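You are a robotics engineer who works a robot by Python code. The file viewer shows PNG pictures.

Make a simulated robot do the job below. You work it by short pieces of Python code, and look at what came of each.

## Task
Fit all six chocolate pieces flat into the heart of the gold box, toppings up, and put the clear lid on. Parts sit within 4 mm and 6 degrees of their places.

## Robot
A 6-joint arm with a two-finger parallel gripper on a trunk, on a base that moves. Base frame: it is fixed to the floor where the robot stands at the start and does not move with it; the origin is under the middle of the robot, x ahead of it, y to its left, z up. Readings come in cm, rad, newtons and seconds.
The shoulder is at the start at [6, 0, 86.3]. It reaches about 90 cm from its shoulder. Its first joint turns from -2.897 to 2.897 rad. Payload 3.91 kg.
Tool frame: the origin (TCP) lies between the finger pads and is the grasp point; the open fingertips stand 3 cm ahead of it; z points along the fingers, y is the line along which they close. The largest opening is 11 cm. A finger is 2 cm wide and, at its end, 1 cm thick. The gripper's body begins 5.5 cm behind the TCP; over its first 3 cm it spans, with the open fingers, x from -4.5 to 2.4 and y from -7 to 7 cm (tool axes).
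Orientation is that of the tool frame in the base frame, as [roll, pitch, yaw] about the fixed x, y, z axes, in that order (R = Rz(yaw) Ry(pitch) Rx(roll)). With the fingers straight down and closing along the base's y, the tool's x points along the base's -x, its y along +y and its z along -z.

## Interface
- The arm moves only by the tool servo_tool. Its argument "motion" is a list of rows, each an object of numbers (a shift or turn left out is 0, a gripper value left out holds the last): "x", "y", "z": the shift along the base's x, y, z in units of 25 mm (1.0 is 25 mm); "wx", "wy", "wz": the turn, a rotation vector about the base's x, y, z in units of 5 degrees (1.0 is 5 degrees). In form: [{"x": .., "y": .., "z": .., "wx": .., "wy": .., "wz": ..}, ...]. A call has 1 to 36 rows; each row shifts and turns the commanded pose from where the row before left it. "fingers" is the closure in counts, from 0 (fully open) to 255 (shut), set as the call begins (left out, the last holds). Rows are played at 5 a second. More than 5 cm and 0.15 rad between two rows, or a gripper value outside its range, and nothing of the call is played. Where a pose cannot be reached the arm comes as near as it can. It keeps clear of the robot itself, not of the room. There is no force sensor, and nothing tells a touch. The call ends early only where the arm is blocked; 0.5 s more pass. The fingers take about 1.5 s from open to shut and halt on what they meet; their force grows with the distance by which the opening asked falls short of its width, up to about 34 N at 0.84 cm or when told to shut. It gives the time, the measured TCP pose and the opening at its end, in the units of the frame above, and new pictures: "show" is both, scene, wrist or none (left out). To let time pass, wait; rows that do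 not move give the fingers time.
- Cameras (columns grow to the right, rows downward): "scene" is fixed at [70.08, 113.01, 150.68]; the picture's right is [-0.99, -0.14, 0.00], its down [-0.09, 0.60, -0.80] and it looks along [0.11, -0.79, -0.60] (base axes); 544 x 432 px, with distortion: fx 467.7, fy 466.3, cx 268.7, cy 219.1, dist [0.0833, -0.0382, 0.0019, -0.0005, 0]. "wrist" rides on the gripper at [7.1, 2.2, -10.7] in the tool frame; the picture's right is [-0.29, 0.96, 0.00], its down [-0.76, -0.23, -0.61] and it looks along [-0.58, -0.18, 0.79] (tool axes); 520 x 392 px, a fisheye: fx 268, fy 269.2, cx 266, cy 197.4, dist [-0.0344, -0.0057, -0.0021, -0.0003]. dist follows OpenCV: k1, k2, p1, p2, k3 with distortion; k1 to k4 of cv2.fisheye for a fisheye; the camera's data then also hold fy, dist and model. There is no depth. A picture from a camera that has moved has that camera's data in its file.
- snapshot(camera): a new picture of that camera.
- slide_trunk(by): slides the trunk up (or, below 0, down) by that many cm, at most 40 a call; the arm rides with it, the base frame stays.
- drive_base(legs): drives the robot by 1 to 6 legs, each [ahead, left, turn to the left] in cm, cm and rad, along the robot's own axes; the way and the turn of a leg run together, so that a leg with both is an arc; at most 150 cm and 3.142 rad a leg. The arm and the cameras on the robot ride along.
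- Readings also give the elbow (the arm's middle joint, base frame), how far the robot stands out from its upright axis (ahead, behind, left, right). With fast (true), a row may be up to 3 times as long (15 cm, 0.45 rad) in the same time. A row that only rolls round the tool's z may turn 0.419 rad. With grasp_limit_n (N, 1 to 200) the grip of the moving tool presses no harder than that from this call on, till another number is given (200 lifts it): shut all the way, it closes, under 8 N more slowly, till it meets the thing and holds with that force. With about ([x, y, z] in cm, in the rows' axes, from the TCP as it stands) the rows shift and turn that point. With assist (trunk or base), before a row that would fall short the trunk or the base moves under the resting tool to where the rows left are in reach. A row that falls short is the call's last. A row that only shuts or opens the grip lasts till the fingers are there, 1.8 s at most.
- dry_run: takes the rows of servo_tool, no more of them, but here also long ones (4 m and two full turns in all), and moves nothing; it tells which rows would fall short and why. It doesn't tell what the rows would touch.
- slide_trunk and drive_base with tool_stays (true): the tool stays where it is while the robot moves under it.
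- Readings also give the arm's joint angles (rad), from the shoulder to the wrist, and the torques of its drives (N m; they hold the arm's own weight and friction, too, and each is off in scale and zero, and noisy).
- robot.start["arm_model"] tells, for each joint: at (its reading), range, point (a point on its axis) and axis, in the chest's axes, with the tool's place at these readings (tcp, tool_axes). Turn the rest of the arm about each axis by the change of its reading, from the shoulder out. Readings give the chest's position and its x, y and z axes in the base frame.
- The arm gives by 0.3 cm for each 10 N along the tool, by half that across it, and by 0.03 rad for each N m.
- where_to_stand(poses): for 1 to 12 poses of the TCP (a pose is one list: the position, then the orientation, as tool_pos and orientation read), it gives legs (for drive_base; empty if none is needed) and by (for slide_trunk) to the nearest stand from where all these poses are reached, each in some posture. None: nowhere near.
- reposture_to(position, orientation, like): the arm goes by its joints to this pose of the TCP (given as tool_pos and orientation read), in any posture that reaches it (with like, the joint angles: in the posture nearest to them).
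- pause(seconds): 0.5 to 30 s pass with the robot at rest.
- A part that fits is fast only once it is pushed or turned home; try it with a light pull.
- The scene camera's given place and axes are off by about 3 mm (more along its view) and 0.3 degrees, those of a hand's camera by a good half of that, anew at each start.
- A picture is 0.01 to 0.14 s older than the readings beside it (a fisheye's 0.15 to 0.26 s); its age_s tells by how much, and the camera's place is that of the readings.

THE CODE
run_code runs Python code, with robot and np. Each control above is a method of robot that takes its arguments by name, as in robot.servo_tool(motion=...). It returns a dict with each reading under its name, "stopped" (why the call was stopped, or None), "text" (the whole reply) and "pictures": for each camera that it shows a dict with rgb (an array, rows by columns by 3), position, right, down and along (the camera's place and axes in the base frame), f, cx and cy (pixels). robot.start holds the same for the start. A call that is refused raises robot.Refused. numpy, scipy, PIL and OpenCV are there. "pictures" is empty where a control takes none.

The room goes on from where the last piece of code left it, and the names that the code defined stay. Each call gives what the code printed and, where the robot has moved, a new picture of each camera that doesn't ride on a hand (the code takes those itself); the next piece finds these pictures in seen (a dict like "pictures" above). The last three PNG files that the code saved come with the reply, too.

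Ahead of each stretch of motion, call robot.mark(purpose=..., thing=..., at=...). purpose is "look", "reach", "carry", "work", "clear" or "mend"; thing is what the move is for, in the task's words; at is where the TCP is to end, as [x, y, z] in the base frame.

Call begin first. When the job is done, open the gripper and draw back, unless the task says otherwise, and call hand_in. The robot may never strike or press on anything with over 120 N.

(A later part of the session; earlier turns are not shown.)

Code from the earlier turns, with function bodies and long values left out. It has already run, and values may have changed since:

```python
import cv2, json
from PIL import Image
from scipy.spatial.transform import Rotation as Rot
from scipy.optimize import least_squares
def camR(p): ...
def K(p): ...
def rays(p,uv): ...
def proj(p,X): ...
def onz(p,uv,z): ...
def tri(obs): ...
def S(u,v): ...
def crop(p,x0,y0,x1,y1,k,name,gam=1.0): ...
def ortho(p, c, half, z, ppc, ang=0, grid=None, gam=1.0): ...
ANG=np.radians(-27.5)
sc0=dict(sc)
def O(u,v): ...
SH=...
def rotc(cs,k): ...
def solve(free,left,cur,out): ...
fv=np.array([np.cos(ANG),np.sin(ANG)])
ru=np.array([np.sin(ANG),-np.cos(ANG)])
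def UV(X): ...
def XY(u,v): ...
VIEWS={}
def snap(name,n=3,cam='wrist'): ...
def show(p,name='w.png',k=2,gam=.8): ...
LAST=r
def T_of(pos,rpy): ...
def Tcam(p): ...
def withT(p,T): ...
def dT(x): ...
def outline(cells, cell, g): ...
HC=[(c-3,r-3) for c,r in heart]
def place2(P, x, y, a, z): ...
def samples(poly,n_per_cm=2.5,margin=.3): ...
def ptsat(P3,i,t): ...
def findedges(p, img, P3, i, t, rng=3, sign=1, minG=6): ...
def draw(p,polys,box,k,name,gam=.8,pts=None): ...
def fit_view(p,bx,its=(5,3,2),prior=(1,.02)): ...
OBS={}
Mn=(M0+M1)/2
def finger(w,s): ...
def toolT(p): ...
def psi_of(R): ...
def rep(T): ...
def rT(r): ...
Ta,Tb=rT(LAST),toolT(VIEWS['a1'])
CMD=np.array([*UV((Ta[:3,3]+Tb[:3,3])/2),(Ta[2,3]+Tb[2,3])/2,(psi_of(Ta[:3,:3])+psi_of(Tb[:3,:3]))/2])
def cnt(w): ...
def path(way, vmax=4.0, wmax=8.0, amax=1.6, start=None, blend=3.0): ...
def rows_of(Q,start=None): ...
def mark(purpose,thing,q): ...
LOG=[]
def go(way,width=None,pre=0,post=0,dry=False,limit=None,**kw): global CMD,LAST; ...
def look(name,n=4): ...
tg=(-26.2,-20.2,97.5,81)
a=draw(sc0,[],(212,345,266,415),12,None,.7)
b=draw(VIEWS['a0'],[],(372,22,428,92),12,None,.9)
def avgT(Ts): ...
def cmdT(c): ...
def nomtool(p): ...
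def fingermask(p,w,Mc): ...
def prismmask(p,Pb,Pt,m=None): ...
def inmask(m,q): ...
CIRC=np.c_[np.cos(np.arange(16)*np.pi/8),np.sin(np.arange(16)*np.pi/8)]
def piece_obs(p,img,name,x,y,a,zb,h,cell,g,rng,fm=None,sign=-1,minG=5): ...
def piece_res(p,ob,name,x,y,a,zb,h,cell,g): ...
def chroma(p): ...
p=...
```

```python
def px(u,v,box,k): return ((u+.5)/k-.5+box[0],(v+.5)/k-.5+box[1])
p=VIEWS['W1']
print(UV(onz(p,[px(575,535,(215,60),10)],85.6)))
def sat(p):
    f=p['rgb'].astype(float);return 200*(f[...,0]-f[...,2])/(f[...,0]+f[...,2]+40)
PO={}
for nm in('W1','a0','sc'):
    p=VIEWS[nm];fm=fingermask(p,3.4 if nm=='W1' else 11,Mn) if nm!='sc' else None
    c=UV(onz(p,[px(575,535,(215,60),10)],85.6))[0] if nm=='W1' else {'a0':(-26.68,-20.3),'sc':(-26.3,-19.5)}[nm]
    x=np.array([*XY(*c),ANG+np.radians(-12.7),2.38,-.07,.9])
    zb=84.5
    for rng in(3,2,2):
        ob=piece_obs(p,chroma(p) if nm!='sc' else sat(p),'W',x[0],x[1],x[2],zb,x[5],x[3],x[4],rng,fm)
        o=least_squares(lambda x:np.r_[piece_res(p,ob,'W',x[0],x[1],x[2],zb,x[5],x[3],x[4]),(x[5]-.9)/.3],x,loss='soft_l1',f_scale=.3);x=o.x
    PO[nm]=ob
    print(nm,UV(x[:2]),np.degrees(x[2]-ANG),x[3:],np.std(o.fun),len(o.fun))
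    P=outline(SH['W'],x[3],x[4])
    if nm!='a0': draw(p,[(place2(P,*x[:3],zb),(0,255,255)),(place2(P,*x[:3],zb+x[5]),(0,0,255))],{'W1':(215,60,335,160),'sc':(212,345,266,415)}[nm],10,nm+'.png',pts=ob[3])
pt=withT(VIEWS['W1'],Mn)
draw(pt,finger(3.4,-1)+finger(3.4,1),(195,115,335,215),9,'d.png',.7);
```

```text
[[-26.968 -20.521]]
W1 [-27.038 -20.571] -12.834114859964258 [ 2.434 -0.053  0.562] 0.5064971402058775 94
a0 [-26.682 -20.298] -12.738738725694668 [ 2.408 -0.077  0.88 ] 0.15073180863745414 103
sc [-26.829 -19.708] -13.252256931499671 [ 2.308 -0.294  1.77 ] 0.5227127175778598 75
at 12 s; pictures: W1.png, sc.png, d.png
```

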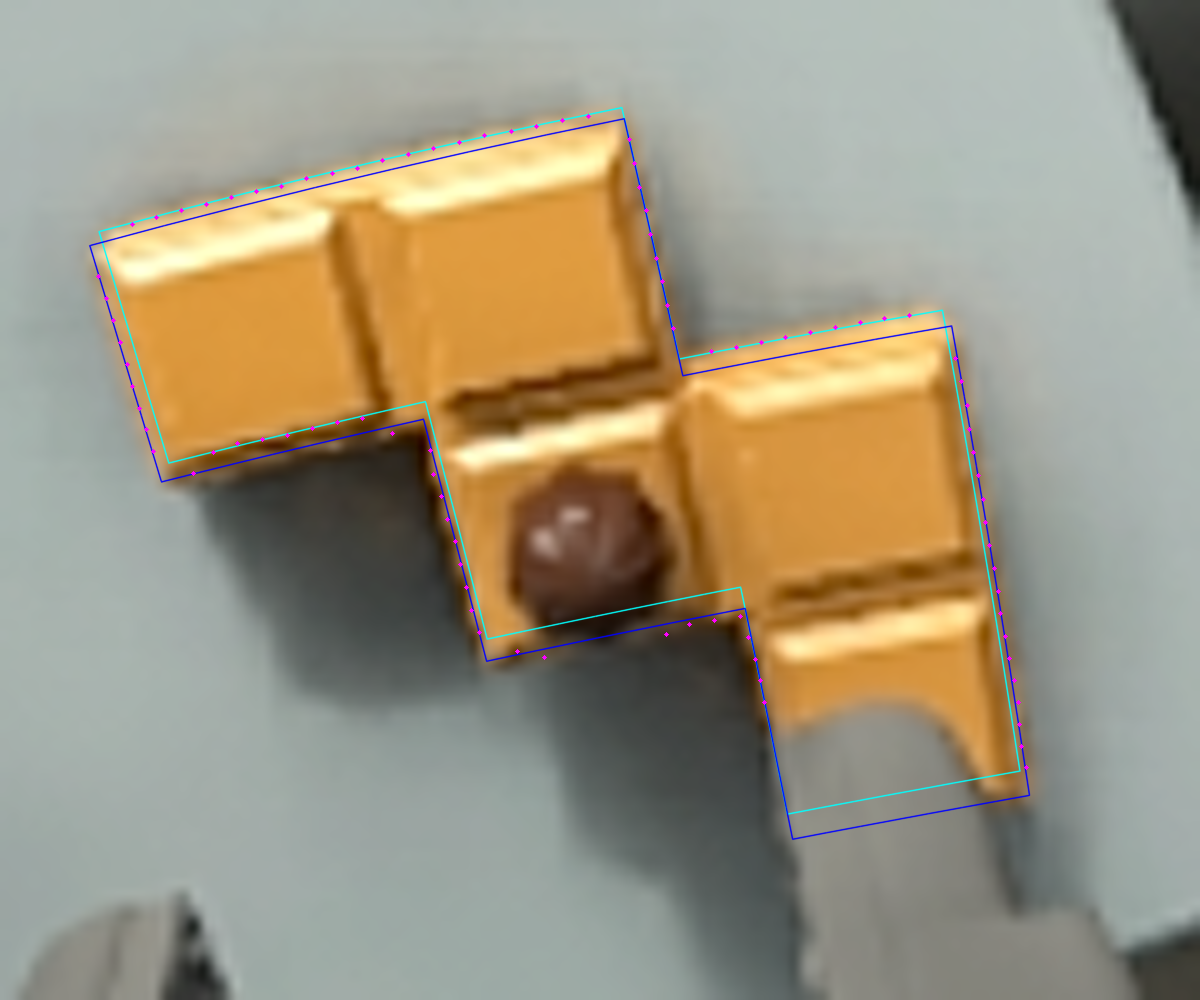

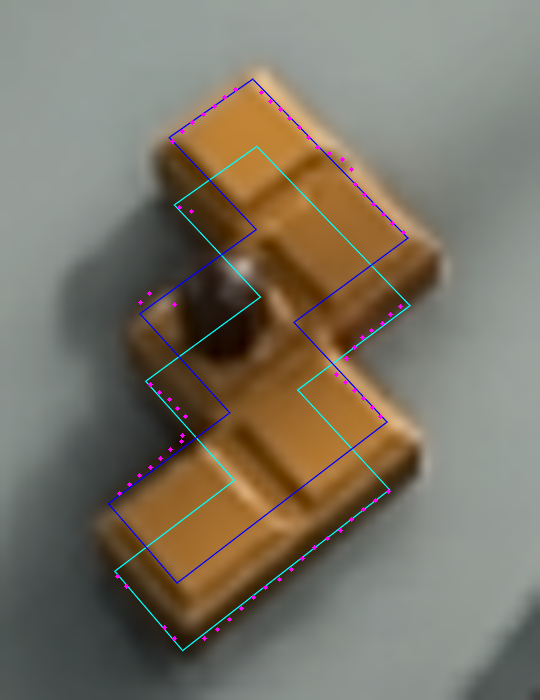

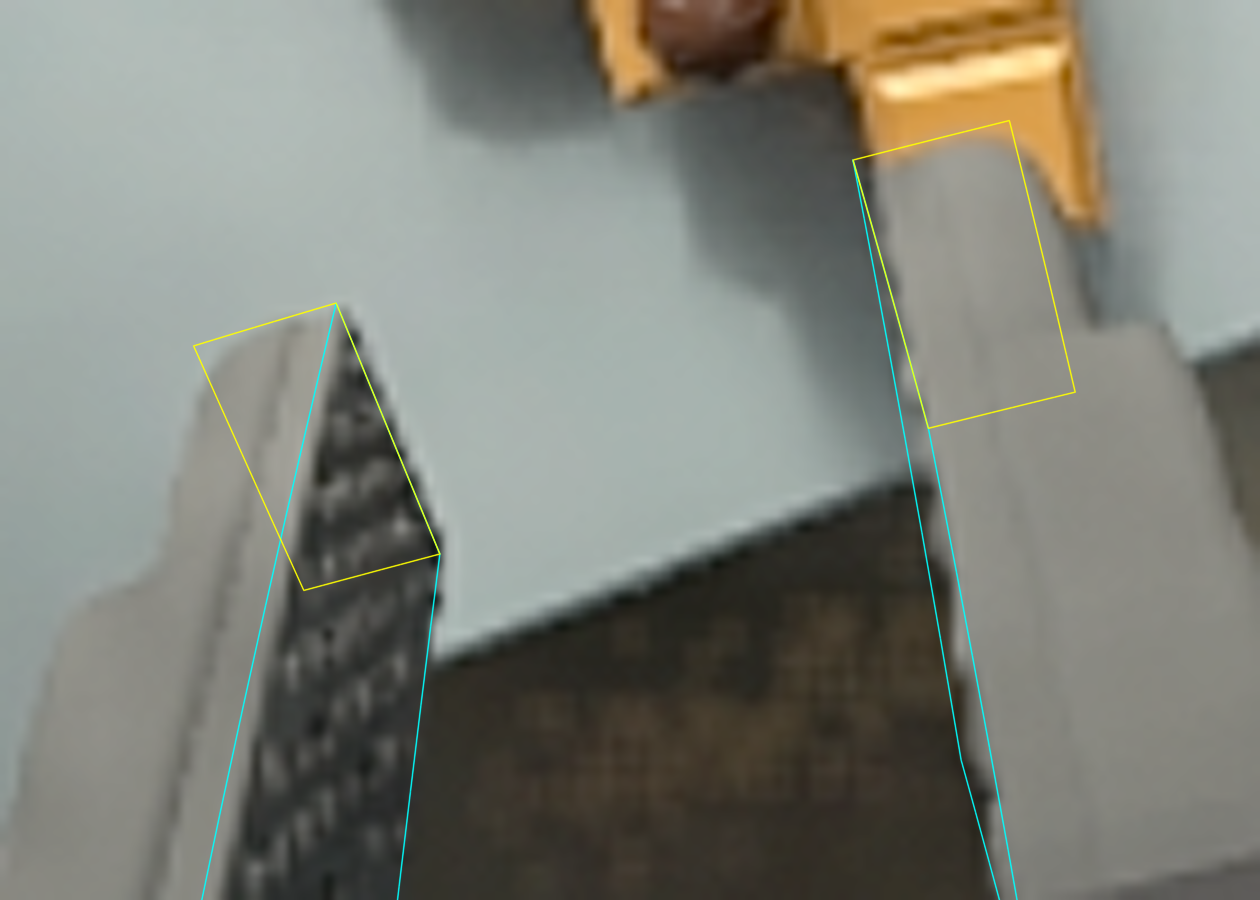

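```python
def bundle(names,x0,prior,obsf,sig_view=(.05,.0009),verbose=True):
    # x0: dict name->value (scalars); prior: name->(mean,sd); obsf(cams,x)->residuals (px/sigma)
    keys=list(x0);wv=[n for n in names if n!='sc']
    base={n:nomtool(VIEWS[n]) for n in wv}
    def unpack(y):
        x=dict(zip(keys,y));k=len(keys);m=y[k:k+6];s_=y[k+6:k+12];dv=y[k+12:].reshape(-1,6)
        Mc=Mn@dT(m);cams={n:withT(VIEWS[n],base[n]@dT(dv[j])@Mc) for j,n in enumerate(wv)}
        cams['sc']=withT(VIEWS['sc'],Tcam(VIEWS['sc'])@dT(s_));cams['tool']=withT(VIEWS['a1'],Mc)
        return x,m,s_,dv,cams,Mc
    def f(y):
        x,m,s_,dv,cams,Mc=unpack(y)
        return np.concatenate([obsf(cams,x),[(x[k]-a)/b for k,(a,b) in prior.items()],m/np.r_[[.17]*3,[.003]*3],s_/np.r_[.3,.3,.6,[.005]*3],(dv/np.r_[[sig_view[0]]*3,[sig_view[1]]*3]).ravel()])
    y=np.r_[[x0[k] for k in keys],np.zeros(12+6*len(wv))]
    o=least_squares(f,y,loss='soft_l1',f_scale=2,x_scale='jac')
    x,m,s_,dv,cams,Mc=unpack(o.x);sd=np.sqrt(np.diag(np.linalg.inv(o.jac.T@o.jac)))
    if verbose:
        print(' '.join('%s=%.3f(%.3f)'%(k,x[k],sd[j]) for j,k in enumerate(keys)))
        k=len(keys);print('mount',m[:3],np.degrees(m[3:]),'sd',sd[k:k+3],np.degrees(sd[k+3:k+6]));print('scene',s_[:3],np.degrees(s_[3:]))
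        for j,n in enumerate(wv): print(' ',n,dv[j,:3],np.degrees(dv[j,3:]))
    return x,cams,Mc
def heart_res(c,ob,x):
    i,t,e,n=ob;P=place2(outline(HC,x['cell'],x['gb']),*XY(x['bu'],x['bv']),ANG+np.radians(x['ba']),x['bz'])
    return ((proj(c,ptsat(P,i,t))-e)*n).sum(1)
TIPS=[([1,-5.5,3],px(478,120,(110,150),7)),([-1,-5.5,3],px(568,288,(110,150),7)),([1,5.5,3],px(845-700,126,(335,100),7)),([-1,5.5,3],px(872-700,335,(335,100),7)),
      ([1,-1.6,3],px(345,305,(195,115),9)),([-1,-1.6,3],px(445,560,(195,115),9))]
TIPS[4][0][1]=TIPS[5][0][1]=-5.5*(1-cnt(3.4)/255)
TIPS.append(([1,5.5*(1-cnt(3.4)/255),3],px(868,170,(195,115),9)))
def tips_res(c): return (proj(c,[t[0] for t in TIPS])-np.array([t[1] for t in TIPS])).ravel()/.7
def obsf(c,x):
    R=[heart_res(c[n],OBS[n],x)/.5 for n in('a0','a1','sc')]
    R+=[piece_res(c[n],PO[n],'W',*XY(x['u'],x['v']),ANG+np.radians(x['a']),x['zt'],x['h'],x['cell'],x['g'])/.8 for n in('a0','W1')]
    return np.concatenate(R+[tips_res(c['tool'])])
x,cams,Mc=bundle(['a0','a1','W1','sc'],dict(bu=.2,bv=-11,ba=-.5,bz=86.5,cell=2.36,gb=.04,u=-26.8,v=-20.5,a=-12.8,zt=85,h=.9,g=-.07),{'h':(.9,.3)},obsf)
print(tips_res(cams['tool'])*.7)
```

```text
bu=0.211(0.080) bv=-11.006(0.112) ba=-0.484(0.128) bz=86.372(0.244) cell=2.369(0.015) gb=0.039(0.009) u=-26.609(0.084) v=-20.560(0.057) a=-13.131(0.254) zt=85.281(0.204) h=0.781(0.096) g=-0.075(0.014)
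mount [-0.113  0.014 -0.125] [0.092 0.13  0.023] sd [0.042 0.036 0.058] [0.114 0.134 0.097]
scene [0.324 0.042 0.225] [-0.154  0.32   0.14 ]
  a0 [ 0.064  0.081 -0.031] [-0.024  0.017 -0.003]
  a1 [-0.064 -0.029  0.033] [ 0.003 -0.02  -0.001]
  W1 [ 0.03  -0.011 -0.004] [ 0.005  0.01  -0.006]
[-0.654 -0.425 -0.054  0.467 -0.418  0.222  0.001  0.624  0.495  0.309  0.711 -0.339 -0.452 -0.434]
at 12 s; pictures: none, as the robot has not moved
```

```python
tg=(-26.6,-20.55,92.0,77)
mark('reach','orange chocolate piece',tg)
go([tg])
p=look('W2')
c=withT(p,nomtool(p)@Mc)
P=outline(SH['W'],x['cell'],x['g']);a=ANG+np.radians(x['a'])
draw(c,[(place2(P,*XY(x['u'],x['v']),a,x['zt']),(0,255,255)),(place2(P,*XY(x['u'],x['v']),a,x['zt']+x['h']),(0,0,255))],(200,65,350,190),8,'d.png',1);
crop(seen['scene'],200,320,280,420,10,'sc.png',.6)
```

```text
rows 4 stopped None t 13.7 width 3.36 
 cmd [-26.6  -20.55  92.    77.  ] 
 got uv [-26.534 -20.431] z 92.040 psi 77.15 tilt(u,v) [-0.312 -0.081] 
 q [-0.864, 0.571, 0.0, 1.829, 0.009, 0.738, -0.489] tau [-1.01, -12.32, -0.08, -4.48, 0.02, 0.11, 0.04] chest z 107.21
 cam->tool uv [-26.566 -20.564] z 92.085 psi 77.19 tilt(u,v) [-0.1   -0.257]
at 14 s; pictures: scene, d.png, sc.png
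```

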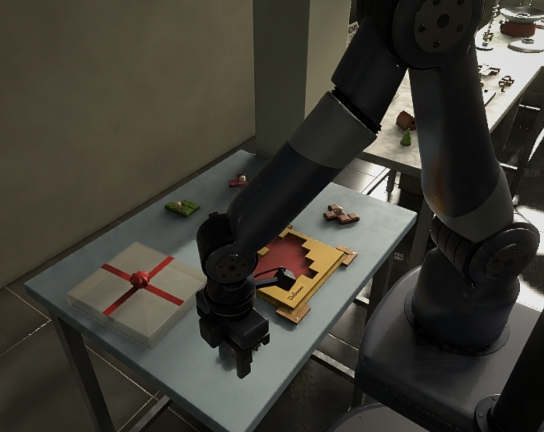

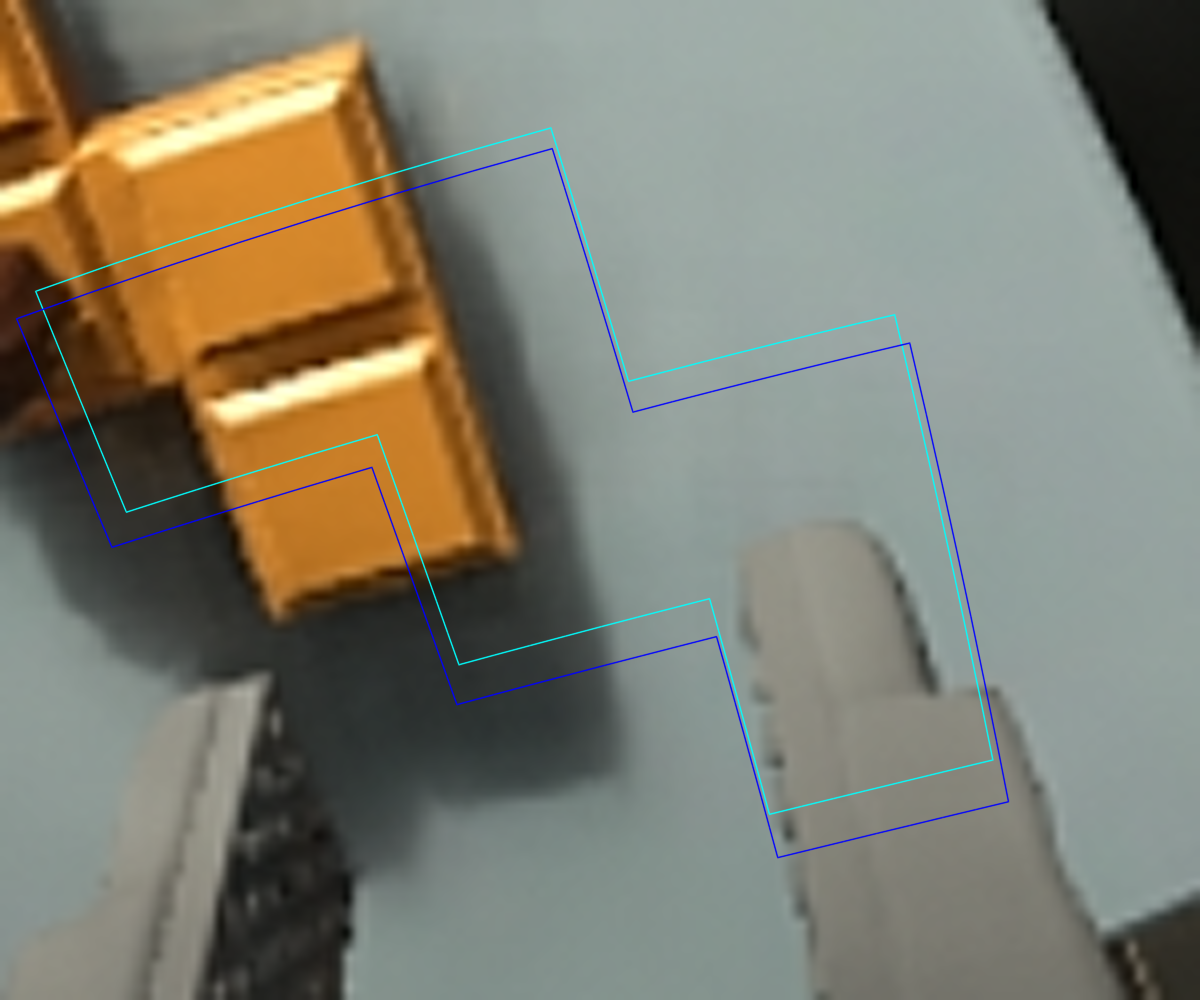

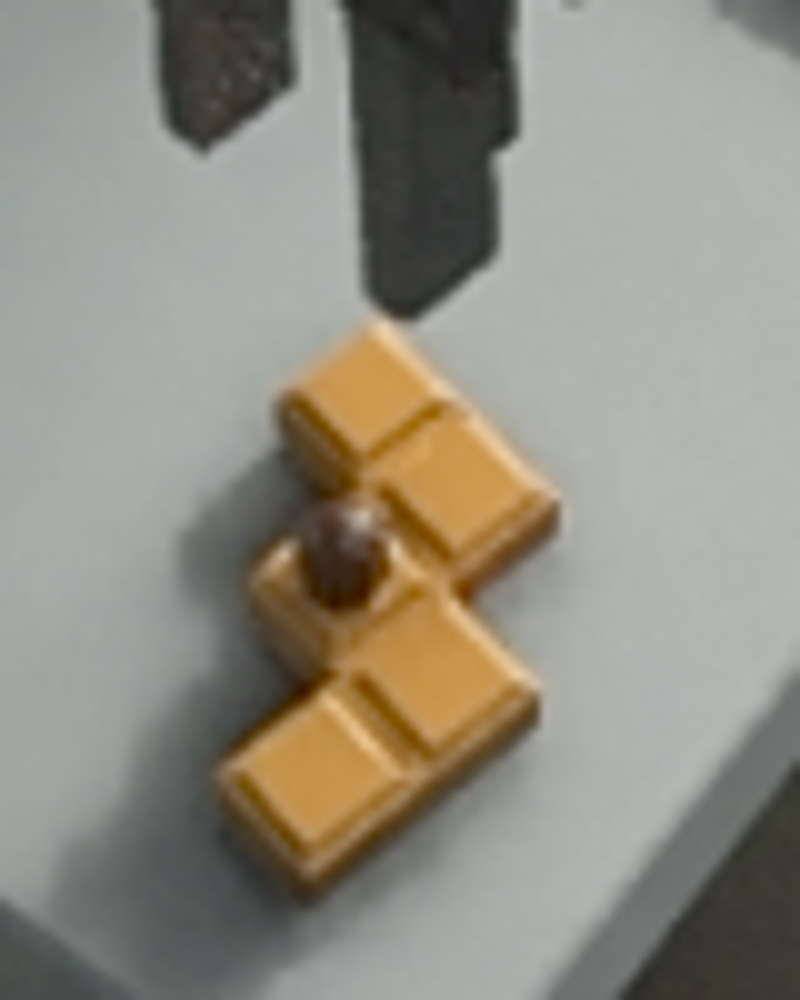

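```python
p2=snap('W2b');show(p2,'w.png')
print(np.abs(p2['rgb'].astype(float)-VIEWS['W2']['rgb']).mean())
s2=snap('s2',4,'scene');crop(s2,170,290,310,420,8,'sc.png',.55)
c=withT(p2,nomtool(VIEWS['W2'])@Mc);c1=cams['W1']
Image.fromarray(np.hstack([ortho(c1,XY(-25,-17),13,85.8,26,ANG),ortho(c,XY(-25,-17),13,85.8,26,ANG)])).save('o.png')
```

```text
3.965521978021978
at 14 s; pictures: w.png, sc.png, o.png
```

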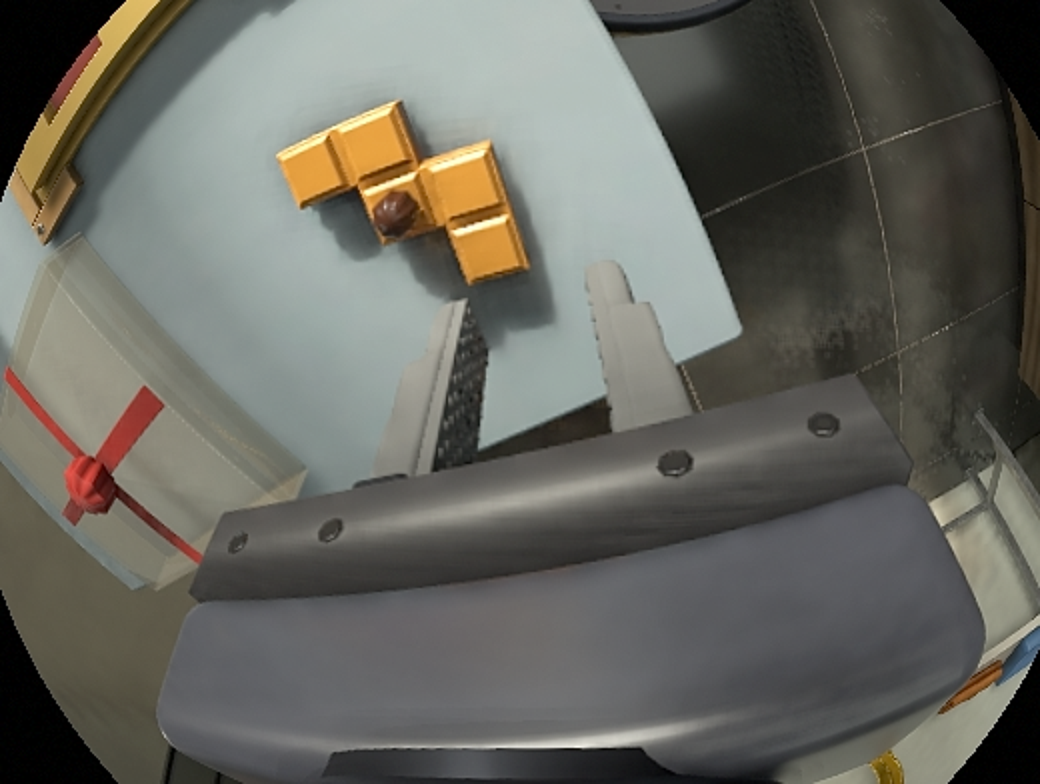

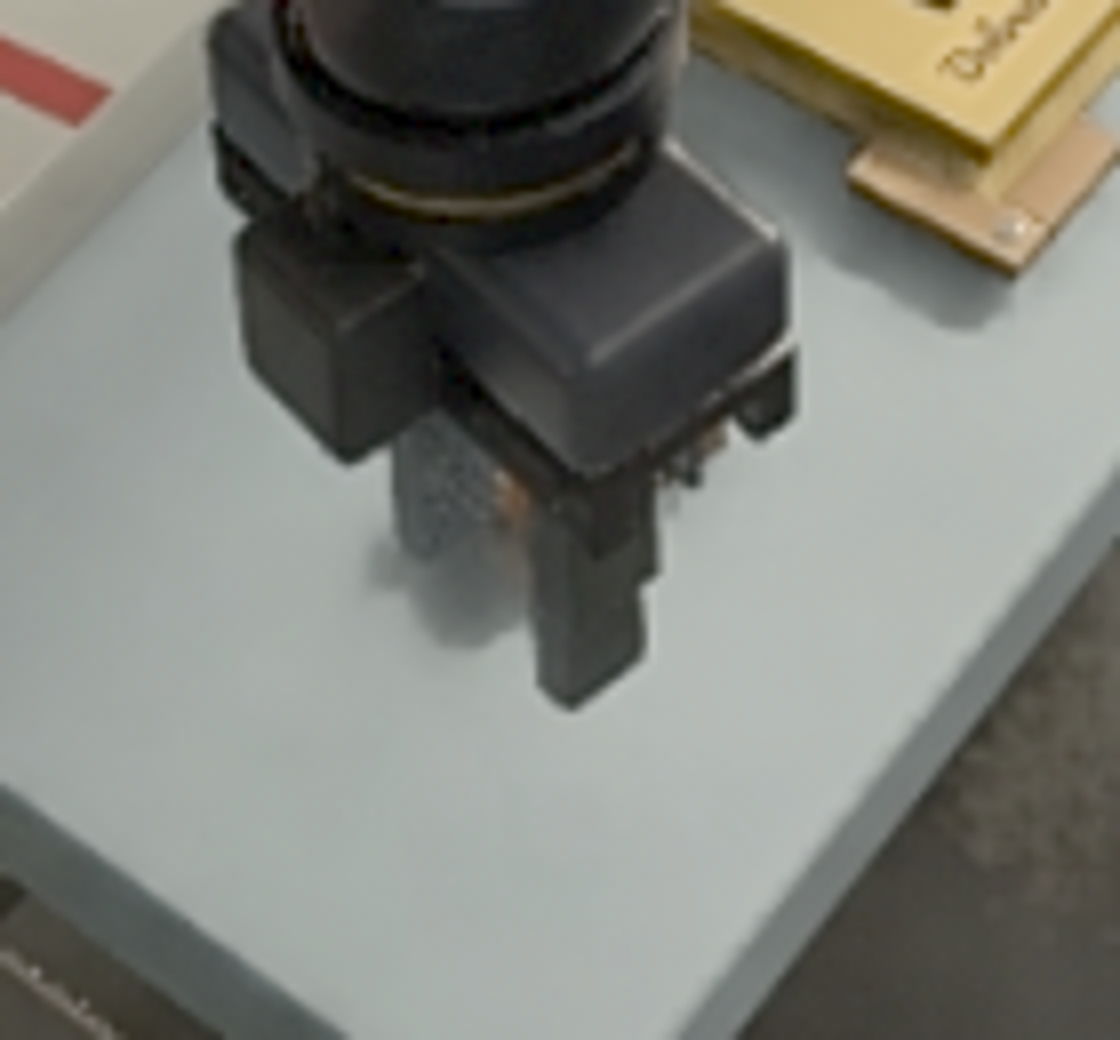

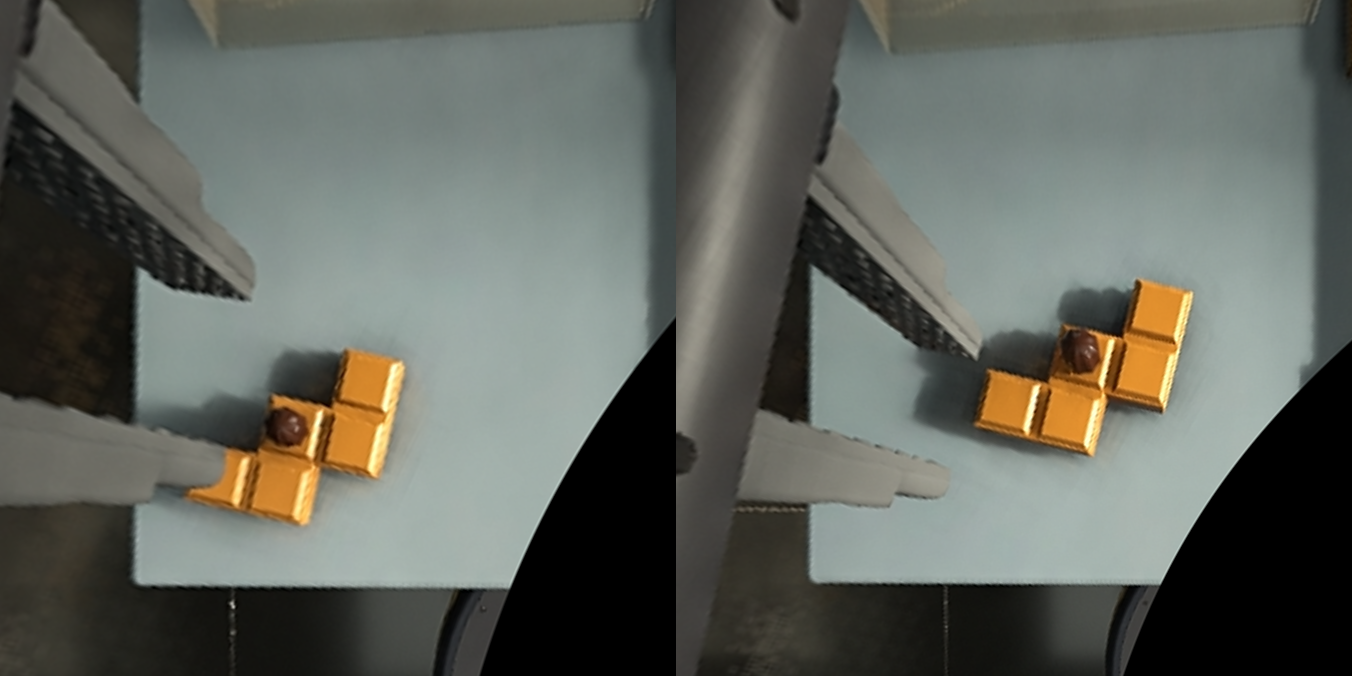

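```python
p=VIEWS['W2'];p['rgb']=VIEWS['W2b']['rgb'];c=withT(p,nomtool(p)@Mc)
fm=fingermask(p,3.2,Mc)
y=np.array([*XY(-22.3,-17.8),ANG+np.radians(-13),85.3,-.07,.8])
for rng in(5,3,2,2):
    ob=piece_obs(c,chroma(p),'W',y[0],y[1],y[2],y[3],y[5],2.37,y[4],rng,fm)
    o=least_squares(lambda y:np.r_[piece_res(c,ob,'W',y[0],y[1],y[2],y[3],y[5],2.37,y[4]),(y[5]-.8)/.3],y,loss='soft_l1',f_scale=.3);y=o.x
print(UV(y[:2]),np.degrees(y[2]-ANG),y[3:],np.std(o.fun),len(o.fun))
PO['W2']=ob
P=outline(SH['W'],2.37,y[4])
pads=[(place2(np.array([[-1,-1],[1,-1],[1,1],[-1,1]])*.78+np.array(cc)*2.37,*y[:3],y[3]+y[5]+.25),(255,0,0)) for cc in SH['W']]
draw(c,[(place2(P,*y[:3],y[3]),(0,255,255)),(place2(P,*y[:3],y[3]+y[5]),(0,0,255))]+pads,(130,40,275,150),9,'d.png',1,pts=ob[3]);
```

```text
[-22.301 -17.716] -12.850386744259161 [85.415 -0.021  0.046] 0.4967110710285528 104
at 14 s; pictures: d.png
```

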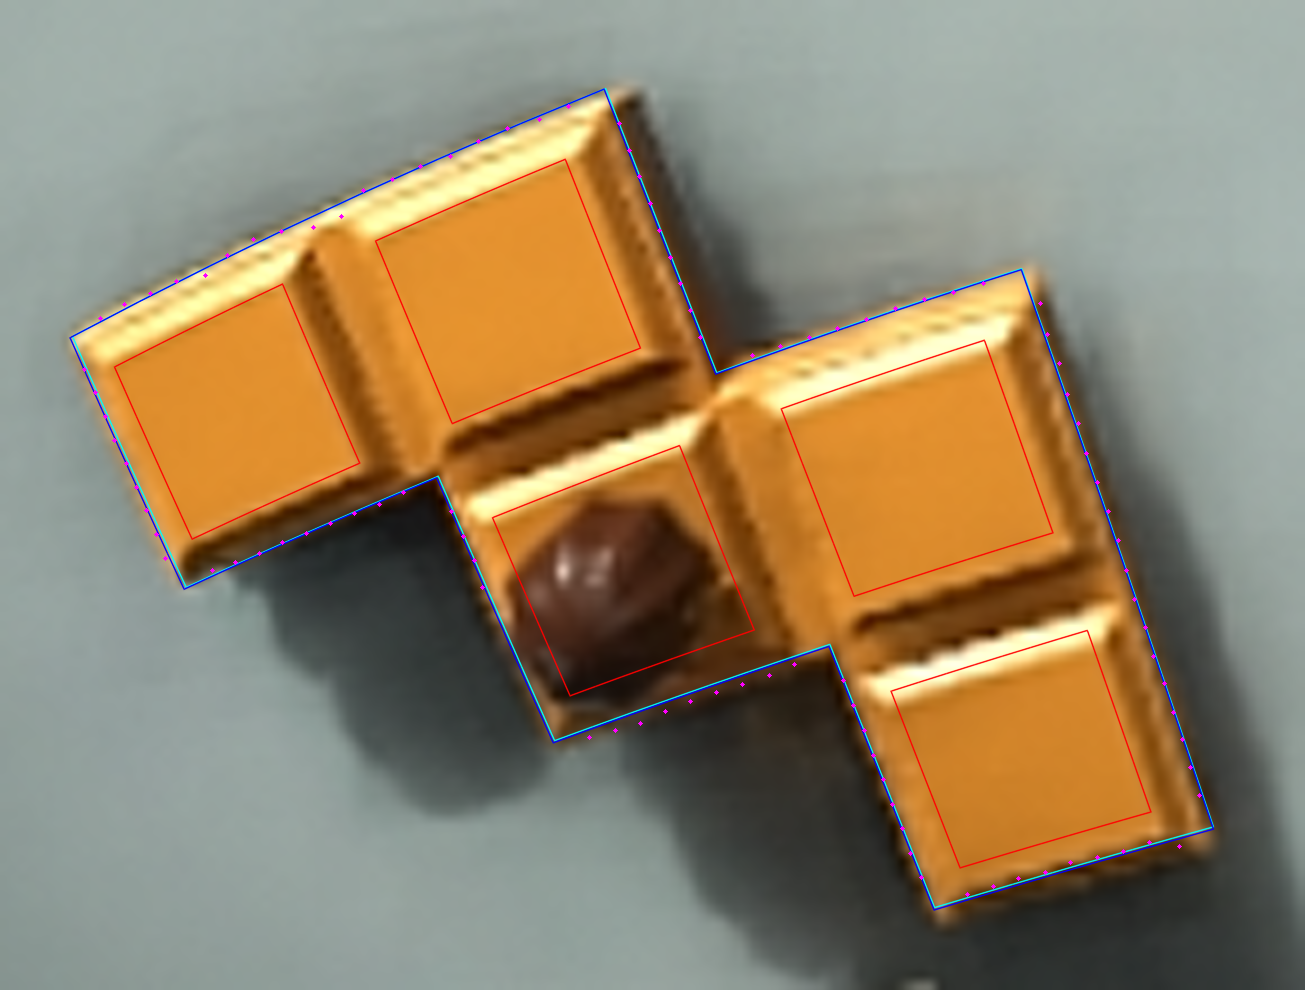

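```python
import scipy.sparse as sp, scipy.sparse.linalg as spl, time
SQ=np.array([[-1,-1],[1,-1],[1,1],[-1,1]],float)
GEO=dict(cell=2.37,g=-.07,h=.8,hp=.25,pb=1.02,pt=.8)
def pT(q):
    # piece frame (x right, y forward, z up, origin under the topping) -> base
    T=np.eye(4);T[:3,:3]=(Rot.from_euler('z',ANG-np.pi/2)*Rot.from_rotvec(np.radians([q.get('tx',0),q.get('ty',0),0]))*Rot.from_euler('z',np.radians(q['a']))).as_matrix()
    T[:3,3]=[*XY(q['u'],q['v']),q['z']];return T
def qT(T):
    R=Rot.from_euler('z',ANG-np.pi/2).as_matrix().T@T[:3,:3];u,v=UV(T[:3,3])
    return dict(u=u,v=v,z=T[2,3],a=np.degrees(np.arctan2(R[1,0]-R[0,1],R[0,0]+R[1,1])),tx=np.degrees(-R[1,2]),ty=np.degrees(R[0,2]))
def ap(T,P): return np.asarray(P,float)@T[:3,:3].T+T[:3,3]
def z3(P,z): return np.c_[P,np.full(len(P),z)]
def faces(name,q):
    P=outline(SH[name],q['cell'],q['g']);B,Tp=z3(P,0),z3(P,q['h']);F=[]
    for j in range(len(P)):
        k=(j+1)%len(P);F.append((0,np.array([B[j],B[k],Tp[k],Tp[j]])))
    F.append((1,Tp))
    for cc in SH[name]:
        b=z3(SQ*q['pb']+np.array(cc)*q['cell'],q['h']);t=z3(SQ*q['pt']+np.array(cc)*q['cell'],q['h']+q['hp'])
        for j in range(4):
            k=(j+1)%4;F.append((2,np.array([b[j],b[k],t[k],t[j]])))
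        F.append((3,t))
    return F
SS=8
def labels(c,name,q,box):
    x0,y0,x1,y1=box;T=pT(q);F=faces(name,q);cp=ap(np.linalg.inv(T),c['position'])
    lab=np.zeros(((y1-y0)*SS,(x1-x0)*SS),np.uint8);order=[]
    for j,(l,P) in enumerate(F):
        if l in(0,2) and np.cross(P[1]-P[0],P[3]-P[0])@(cp-P[0])<=0: continue
        order.append((l,-np.linalg.norm(P.mean(0)-cp),j))
    tt=np.arange(6)[None,:,None]/6
    for l,_,j in sorted(order):
        P=F[j][1];Q=(P[:,None]*(1-tt)+np.roll(P,-1,0)[:,None]*tt).reshape(-1,3)
        cv2.fillPoly(lab,[np.round(((proj(c,ap(T,Q))-[x0,y0]+.5)*SS-.5)*16).astype(np.int32)],j+1,cv2.LINE_8,4)
    return lab,len(F)+1
def cover(c,name,q,box):
    lab,n=labels(c,name,q,box);H,W=box[3]-box[1],box[2]-box[0]
    pix=((np.arange(H*SS)//SS)[:,None]*W+(np.arange(W*SS)//SS)[None,:])
    return np.bincount((pix*n+lab).ravel(),minlength=H*W*n).reshape(H,W,n).astype(np.float32)/SS**2
def blur(A,s): 
    A=cv2.GaussianBlur(A,(0,0),s);return A if A.ndim==3 else A[...,None]
def ycc(p): 
    f=p['rgb'].astype(np.float32);Y=f@np.float32([.299,.587,.114]);return np.stack([Y,(f[...,0]-Y)*.713,(f[...,2]-Y)*.564],-1)
KNOB=(.75,1.65)
def knobmask(c,T,q,m):
    z0=q['h']+q['hp']
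    P=np.vstack([z3(CIRC*KNOB[0],z0),z3(CIRC*KNOB[0],z0+KNOB[1]*.6),z3(CIRC*KNOB[0]*.5,z0+KNOB[1])])
    cv2.fillConvexPoly(m,cv2.convexHull(np.round((proj(c,ap(T,P))+.5)*4-.5).astype(np.int32)),255);return m
STEP=dict(u=.02,v=.02,z=.05,a=.3,cell=.01,g=.02,h=.05,hp=.04,pb=.02,pt=.02,tx=.7,ty=.7)
def normal_eq(c,name,q,free,mask=None,inner=False,sig=.55,dbg=None):
    T=pT(q);P=outline(SH[name],q['cell'],q['g']);qq=proj(c,ap(T,np.vstack([z3(P,0),z3(P,q['h']+q['hp'])])))
    Hh,Ww=c['rgb'].shape[:2]
    box=(max(0,int(qq[:,0].min())-8),max(0,int(qq[:,1].min())-8),min(Ww,int(qq[:,0].max())+9),min(Hh,int(qq[:,1].max())+9))
    x0,y0,x1,y1=box;H,W=y1-y0,x1-x0
    m=np.zeros((Hh*4,Ww*4),np.uint8) if mask is None else mask.copy();knobmask(c,T,q,m)
    bad=cv2.dilate((cv2.resize(m,(Ww,Hh),interpolation=cv2.INTER_AREA)>60).astype(np.uint8),np.ones((3,3),np.uint8))[y0:y1,x0:x1]>0
    A=cover(c,name,q,box);n=A.shape[2];obj=(A[...,0]<.5).astype(np.uint8)
    if inner: use=cv2.erode((A[...,1+len(P):].sum(2)>.9).astype(np.uint8),np.ones((2,2),np.uint8),anchor=(0,0))>0
    else: use=cv2.dilate(obj,cv2.getStructuringElement(cv2.MORPH_ELLIPSE,(int(7+4*sig)|1,)*2))>0
    use&=~bad;I=ycc(c)[y0:y1,x0:x1]
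    yy,xx=np.nonzero(use);N=len(yy);gs=7.
    gw=int(W/gs)+2;gh=int(H/gs)+2;fx,fy=xx/gs,yy/gs;ix,iy=fx.astype(int),fy.astype(int);fx-=ix;fy-=iy
    Bg=sp.csr_matrix((np.r_[(1-fx)*(1-fy),fx*(1-fy),(1-fx)*fy,fx*fy],(np.tile(np.arange(N),4),np.r_[iy*gw+ix,iy*gw+ix+1,(iy+1)*gw+ix,(iy+1)*gw+ix+1])),shape=(N,gw*gh))
    dA=[]
    for k in free:
        dA.append((cover(c,name,{**q,k:q.get(k,0)+STEP[k]},box)-cover(c,name,{**q,k:q.get(k,0)-STEP[k]},box))/(2*STEP[k]))
    Hs=np.zeros((len(free),)*2);gs_=np.zeros(len(free));syn=np.zeros_like(I);rms=[]
    for ch,sg,wt in((0,sig,1.),(1,sig+.6,.7),(2,sig+.6,.7)):
        Ab=blur(A,sg)[use];b=I[...,ch][use].astype(float);b0=b.mean()
        D=np.hstack([Ab[:,1:],(sp.diags(Ab[:,0])@Bg).toarray()]).astype(float);act=D.sum(0)>1e-3;D=D[:,act]
        w=np.ones(N)
        for it in range(3):
            G=D.T@(D*w[:,None])+.02*np.eye(D.shape[1]);cf=np.linalg.solve(G,D.T@(w*(b-b0)));r=b-b0-D@cf
            sd=max(1.,1.5*np.median(np.abs(r)));w=1/np.sqrt(1+(r/(3*sd))**2)
        full=np.zeros(len(act));full[act]=cf;bg=Bg@full[n-1:];syn[...,ch][use]=D@cf+b0;rms.append(r.std())
        J=[]
        for d in dA:
            db=blur(d,sg)[use];J.append(db[:,1:]@full[:n-1]+db[:,0]*bg)
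        J=np.array(J).T;G=D.T@(D*w[:,None])+.02*np.eye(D.shape[1]);J=J-D@np.linalg.solve(G,D.T@(J*w[:,None]))
        k2=wt**2/(r.std()**2+4)/6
        Hs+=k2*J.T@(J*w[:,None]);gs_+=k2*J.T@(w*r)
    if dbg:
        def rgb(I): 
            R=I[...,0]+I[...,1]/.713;B=I[...,0]+I[...,2]/.564;G=(I[...,0]-.299*R-.114*B)/.587;return (255*(np.stack([R,G,B],-1).clip(0,255)/255)**.75).astype(np.uint8)
        k=max(2,int(720/W));Image.fromarray(cv2.resize(np.hstack([rgb(I),rgb(syn)]),None,fx=k,fy=k,interpolation=cv2.INTER_CUBIC)).save(dbg)
    return Hs,gs_,rms
def fmt(q): return ' '.join('%s=%.3f'%kv for kv in q.items())
def fitpiece(c,name,q,free=('u','v','z','a'),prior={},mask=None,inner=False,sigs=(1.5,1,.55,.55,.55,.55),dbg='d.png',verbose=True):
    q={**GEO,**q};cs=c if isinstance(c,list) else [c];ms=mask if isinstance(mask,list) else [mask]*len(cs)
    for it,sg in enumerate(sigs):
        Hs=0;g=0
        for cc,mm in zip(cs,ms):
            if sg>.6: cc={**cc,'rgb':cv2.GaussianBlur(cc['rgb'],(0,0),np.sqrt(sg**2-.3))}
            h_,g_,rms=normal_eq(cc,name,q,free,mm,inner,sg,dbg if it==len(sigs)-1 else None);Hs=Hs+h_;g=g+g_
        for j,k in enumerate(free):
            if k in prior: Hs[j,j]+=1/prior[k][1]**2;g[j]+=(prior[k][0]-q.get(k,0))/prior[k][1]**2
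        st=np.array([STEP[k] for k in free]);d=np.linalg.solve(Hs+np.diag(1/(st*6)**2),g)
        for j,k in enumerate(free): q[k]=q.get(k,0)+d[j]
    sd=np.sqrt(np.diag(np.linalg.inv(Hs)))
    if verbose: print(name,' '.join('%s=%.3f(%.3f)'%(k,q[k],sd[j]) for j,k in enumerate(free)),'rms',np.round(rms,1),'last step',np.abs(d/st).max().round(2))
    return q
t0=time.time()
qW=fitpiece(c,'W',dict(u=-22.15,v=-17.8,z=84.9,a=-12.9),free=('u','v','z','a','g','h','hp','pb','pt'),prior={'hp':(.25,.15),'h':(.8,.3)},mask=fm,sigs=(1.5,1.5,1,1,.55,.55,.55,.55,.55,.55))
print(time.time()-t0)
```

```text
W u=-22.341(0.002) v=-17.795(0.004) z=85.159(0.041) a=-13.782(0.040) g=-0.097(0.003) h=0.748(0.041) hp=0.066(0.013) pb=1.039(0.003) pt=0.828(0.002) rms [13.6  2.8  3.3] last step 0.56
8.10833191871643
at 14 s; pictures: d.png
```

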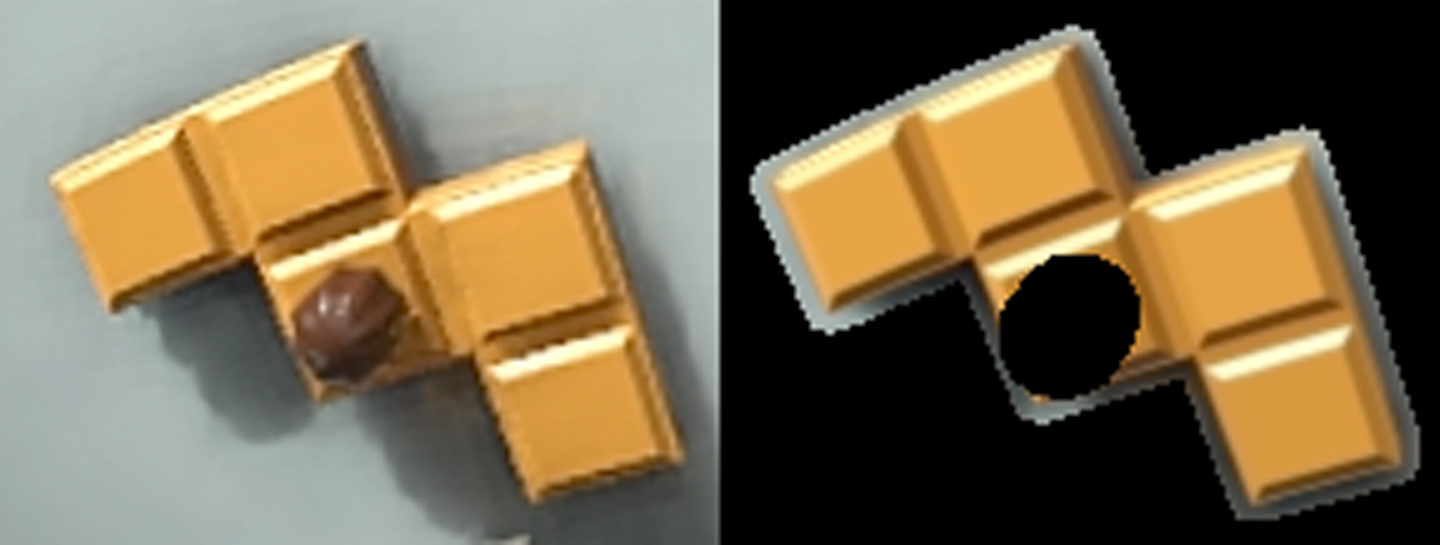

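```python
SH_K,SH_S,SH_0=0.8,1.0,0.35
def blur(A,s):
    # s=.55 stands for the camera's own (sharpened) blur; larger s add gaussian blur
    B=cv2.GaussianBlur(A,(0,0),SH_0);B=B+SH_K*(B-cv2.GaussianBlur(B,(0,0),SH_S))
    if s>.6: B=cv2.GaussianBlur(B,(0,0),np.sqrt(s*s-.3))
    return B
for SH_K,SH_S,SH_0 in((0,1,.35),(.5,1,.35),(1,1,.35),(1,1,.55),(1.5,1,.55),(.6,1.5,.45),(1.5,1,.7)):
    print(SH_K,SH_S,SH_0,np.round(normal_eq(c,'W',qW,('u',),fm)[2],2))
SH_K,SH_S,SH_0=1,1,.5
qW=fitpiece(c,'W',{**qW,'hp':.2},free=('u','v','z','a','g','h','hp','pb','pt'),prior={'hp':(.2,.15),'h':(.8,.3)},mask=fm,sigs=(1,)*4+(.8,)*14)
for SH_K,SH_S,SH_0 in((0,1,.35),(.5,1,.35),(1,1,.35),(1,1,.55),(1.5,1,.55),(.6,1.5,.45),(1.5,1,.7)):
    print(SH_K,SH_S,SH_0,np.round(normal_eq(c,'W',qW,('u',),fm)[2],2))
```

```text
0 1 0.35 [14.34  2.82  3.39]
0.5 1 0.35 [16.08  2.91  3.56]
1 1 0.35 [18.16  3.05  3.76]
1 1 0.55 [14.34  2.93  3.57]
1.5 1 0.55 [15.43  3.04  3.73]
0.6 1.5 0.45 [15.15  2.99  3.66]
1.5 1 0.7 [13.58  2.95  3.59]
W u=-22.341(0.002) v=-17.803(0.004) z=85.431(0.031) a=-13.720(0.034) g=-0.112(0.003) h=0.523(0.031) hp=0.027(0.011) pb=1.049(0.002) pt=0.816(0.002) rms [10.6  2.3  3. ] last step 1.08
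0 1 0.35 [13.93  2.85  3.38]
0.5 1 0.35 [14.75  2.9   3.51]
1 1 0.35 [16.1   3.    3.67]
1 1 0.55 [13.71  2.92  3.52]
1.5 1 0.55 [14.26  3.    3.66]
0.6 1.5 0.45 [14.12  2.97  3.6 ]
1.5 1 0.7 [13.34  2.94  3.55]
at 14 s; pictures: d.png
```

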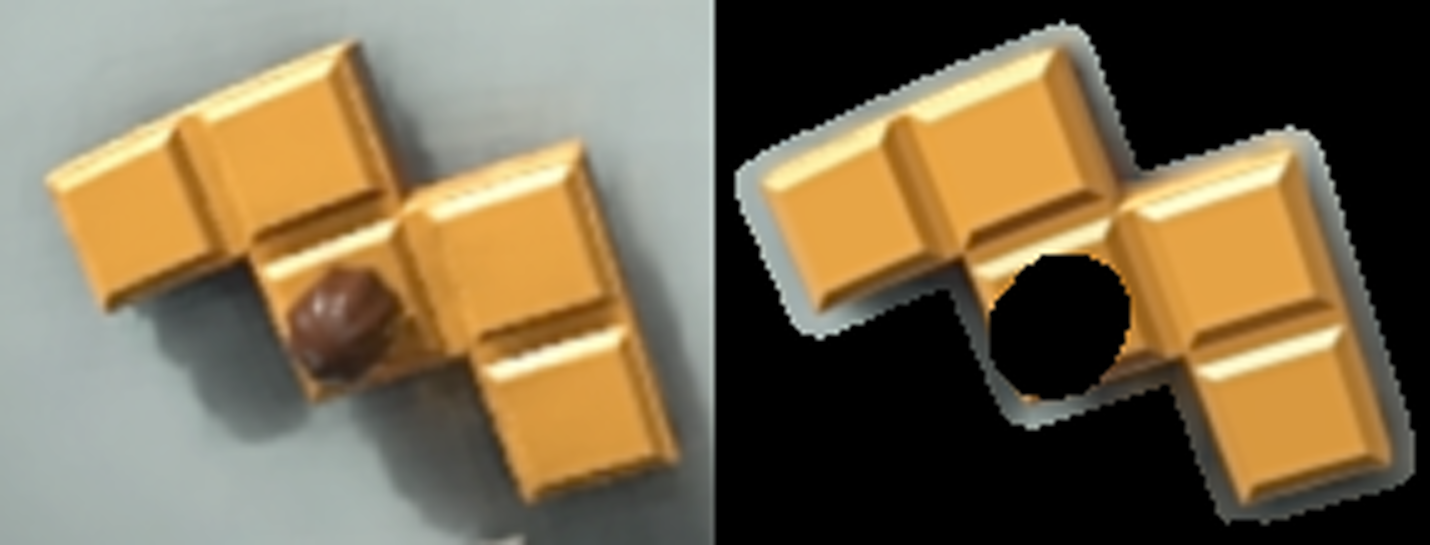

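```python
im=ortho(c,XY(-22.3,-17.8),4.5,86.0,130,ANG+np.radians(-13.3))
for k in(-1.5,-.5,.5,1.5):
    j=int((4.5+k*2.37)*130);cv2.line(im,(j,0),(j,1170),(0,255,255),1);cv2.line(im,(0,j),(1170,j),(0,255,255),1)
Image.fromarray(im).save('o.png')
print(UV(c['position']),c['position'][2])
Image.fromarray(p['rgb']).crop((130,40,275,150)).resize((145*9,110*9),Image.NEAREST).save('w.png')
```

```text
[-19.964 -24.121] 102.85684041526198
at 14 s; pictures: o.png, w.png
```

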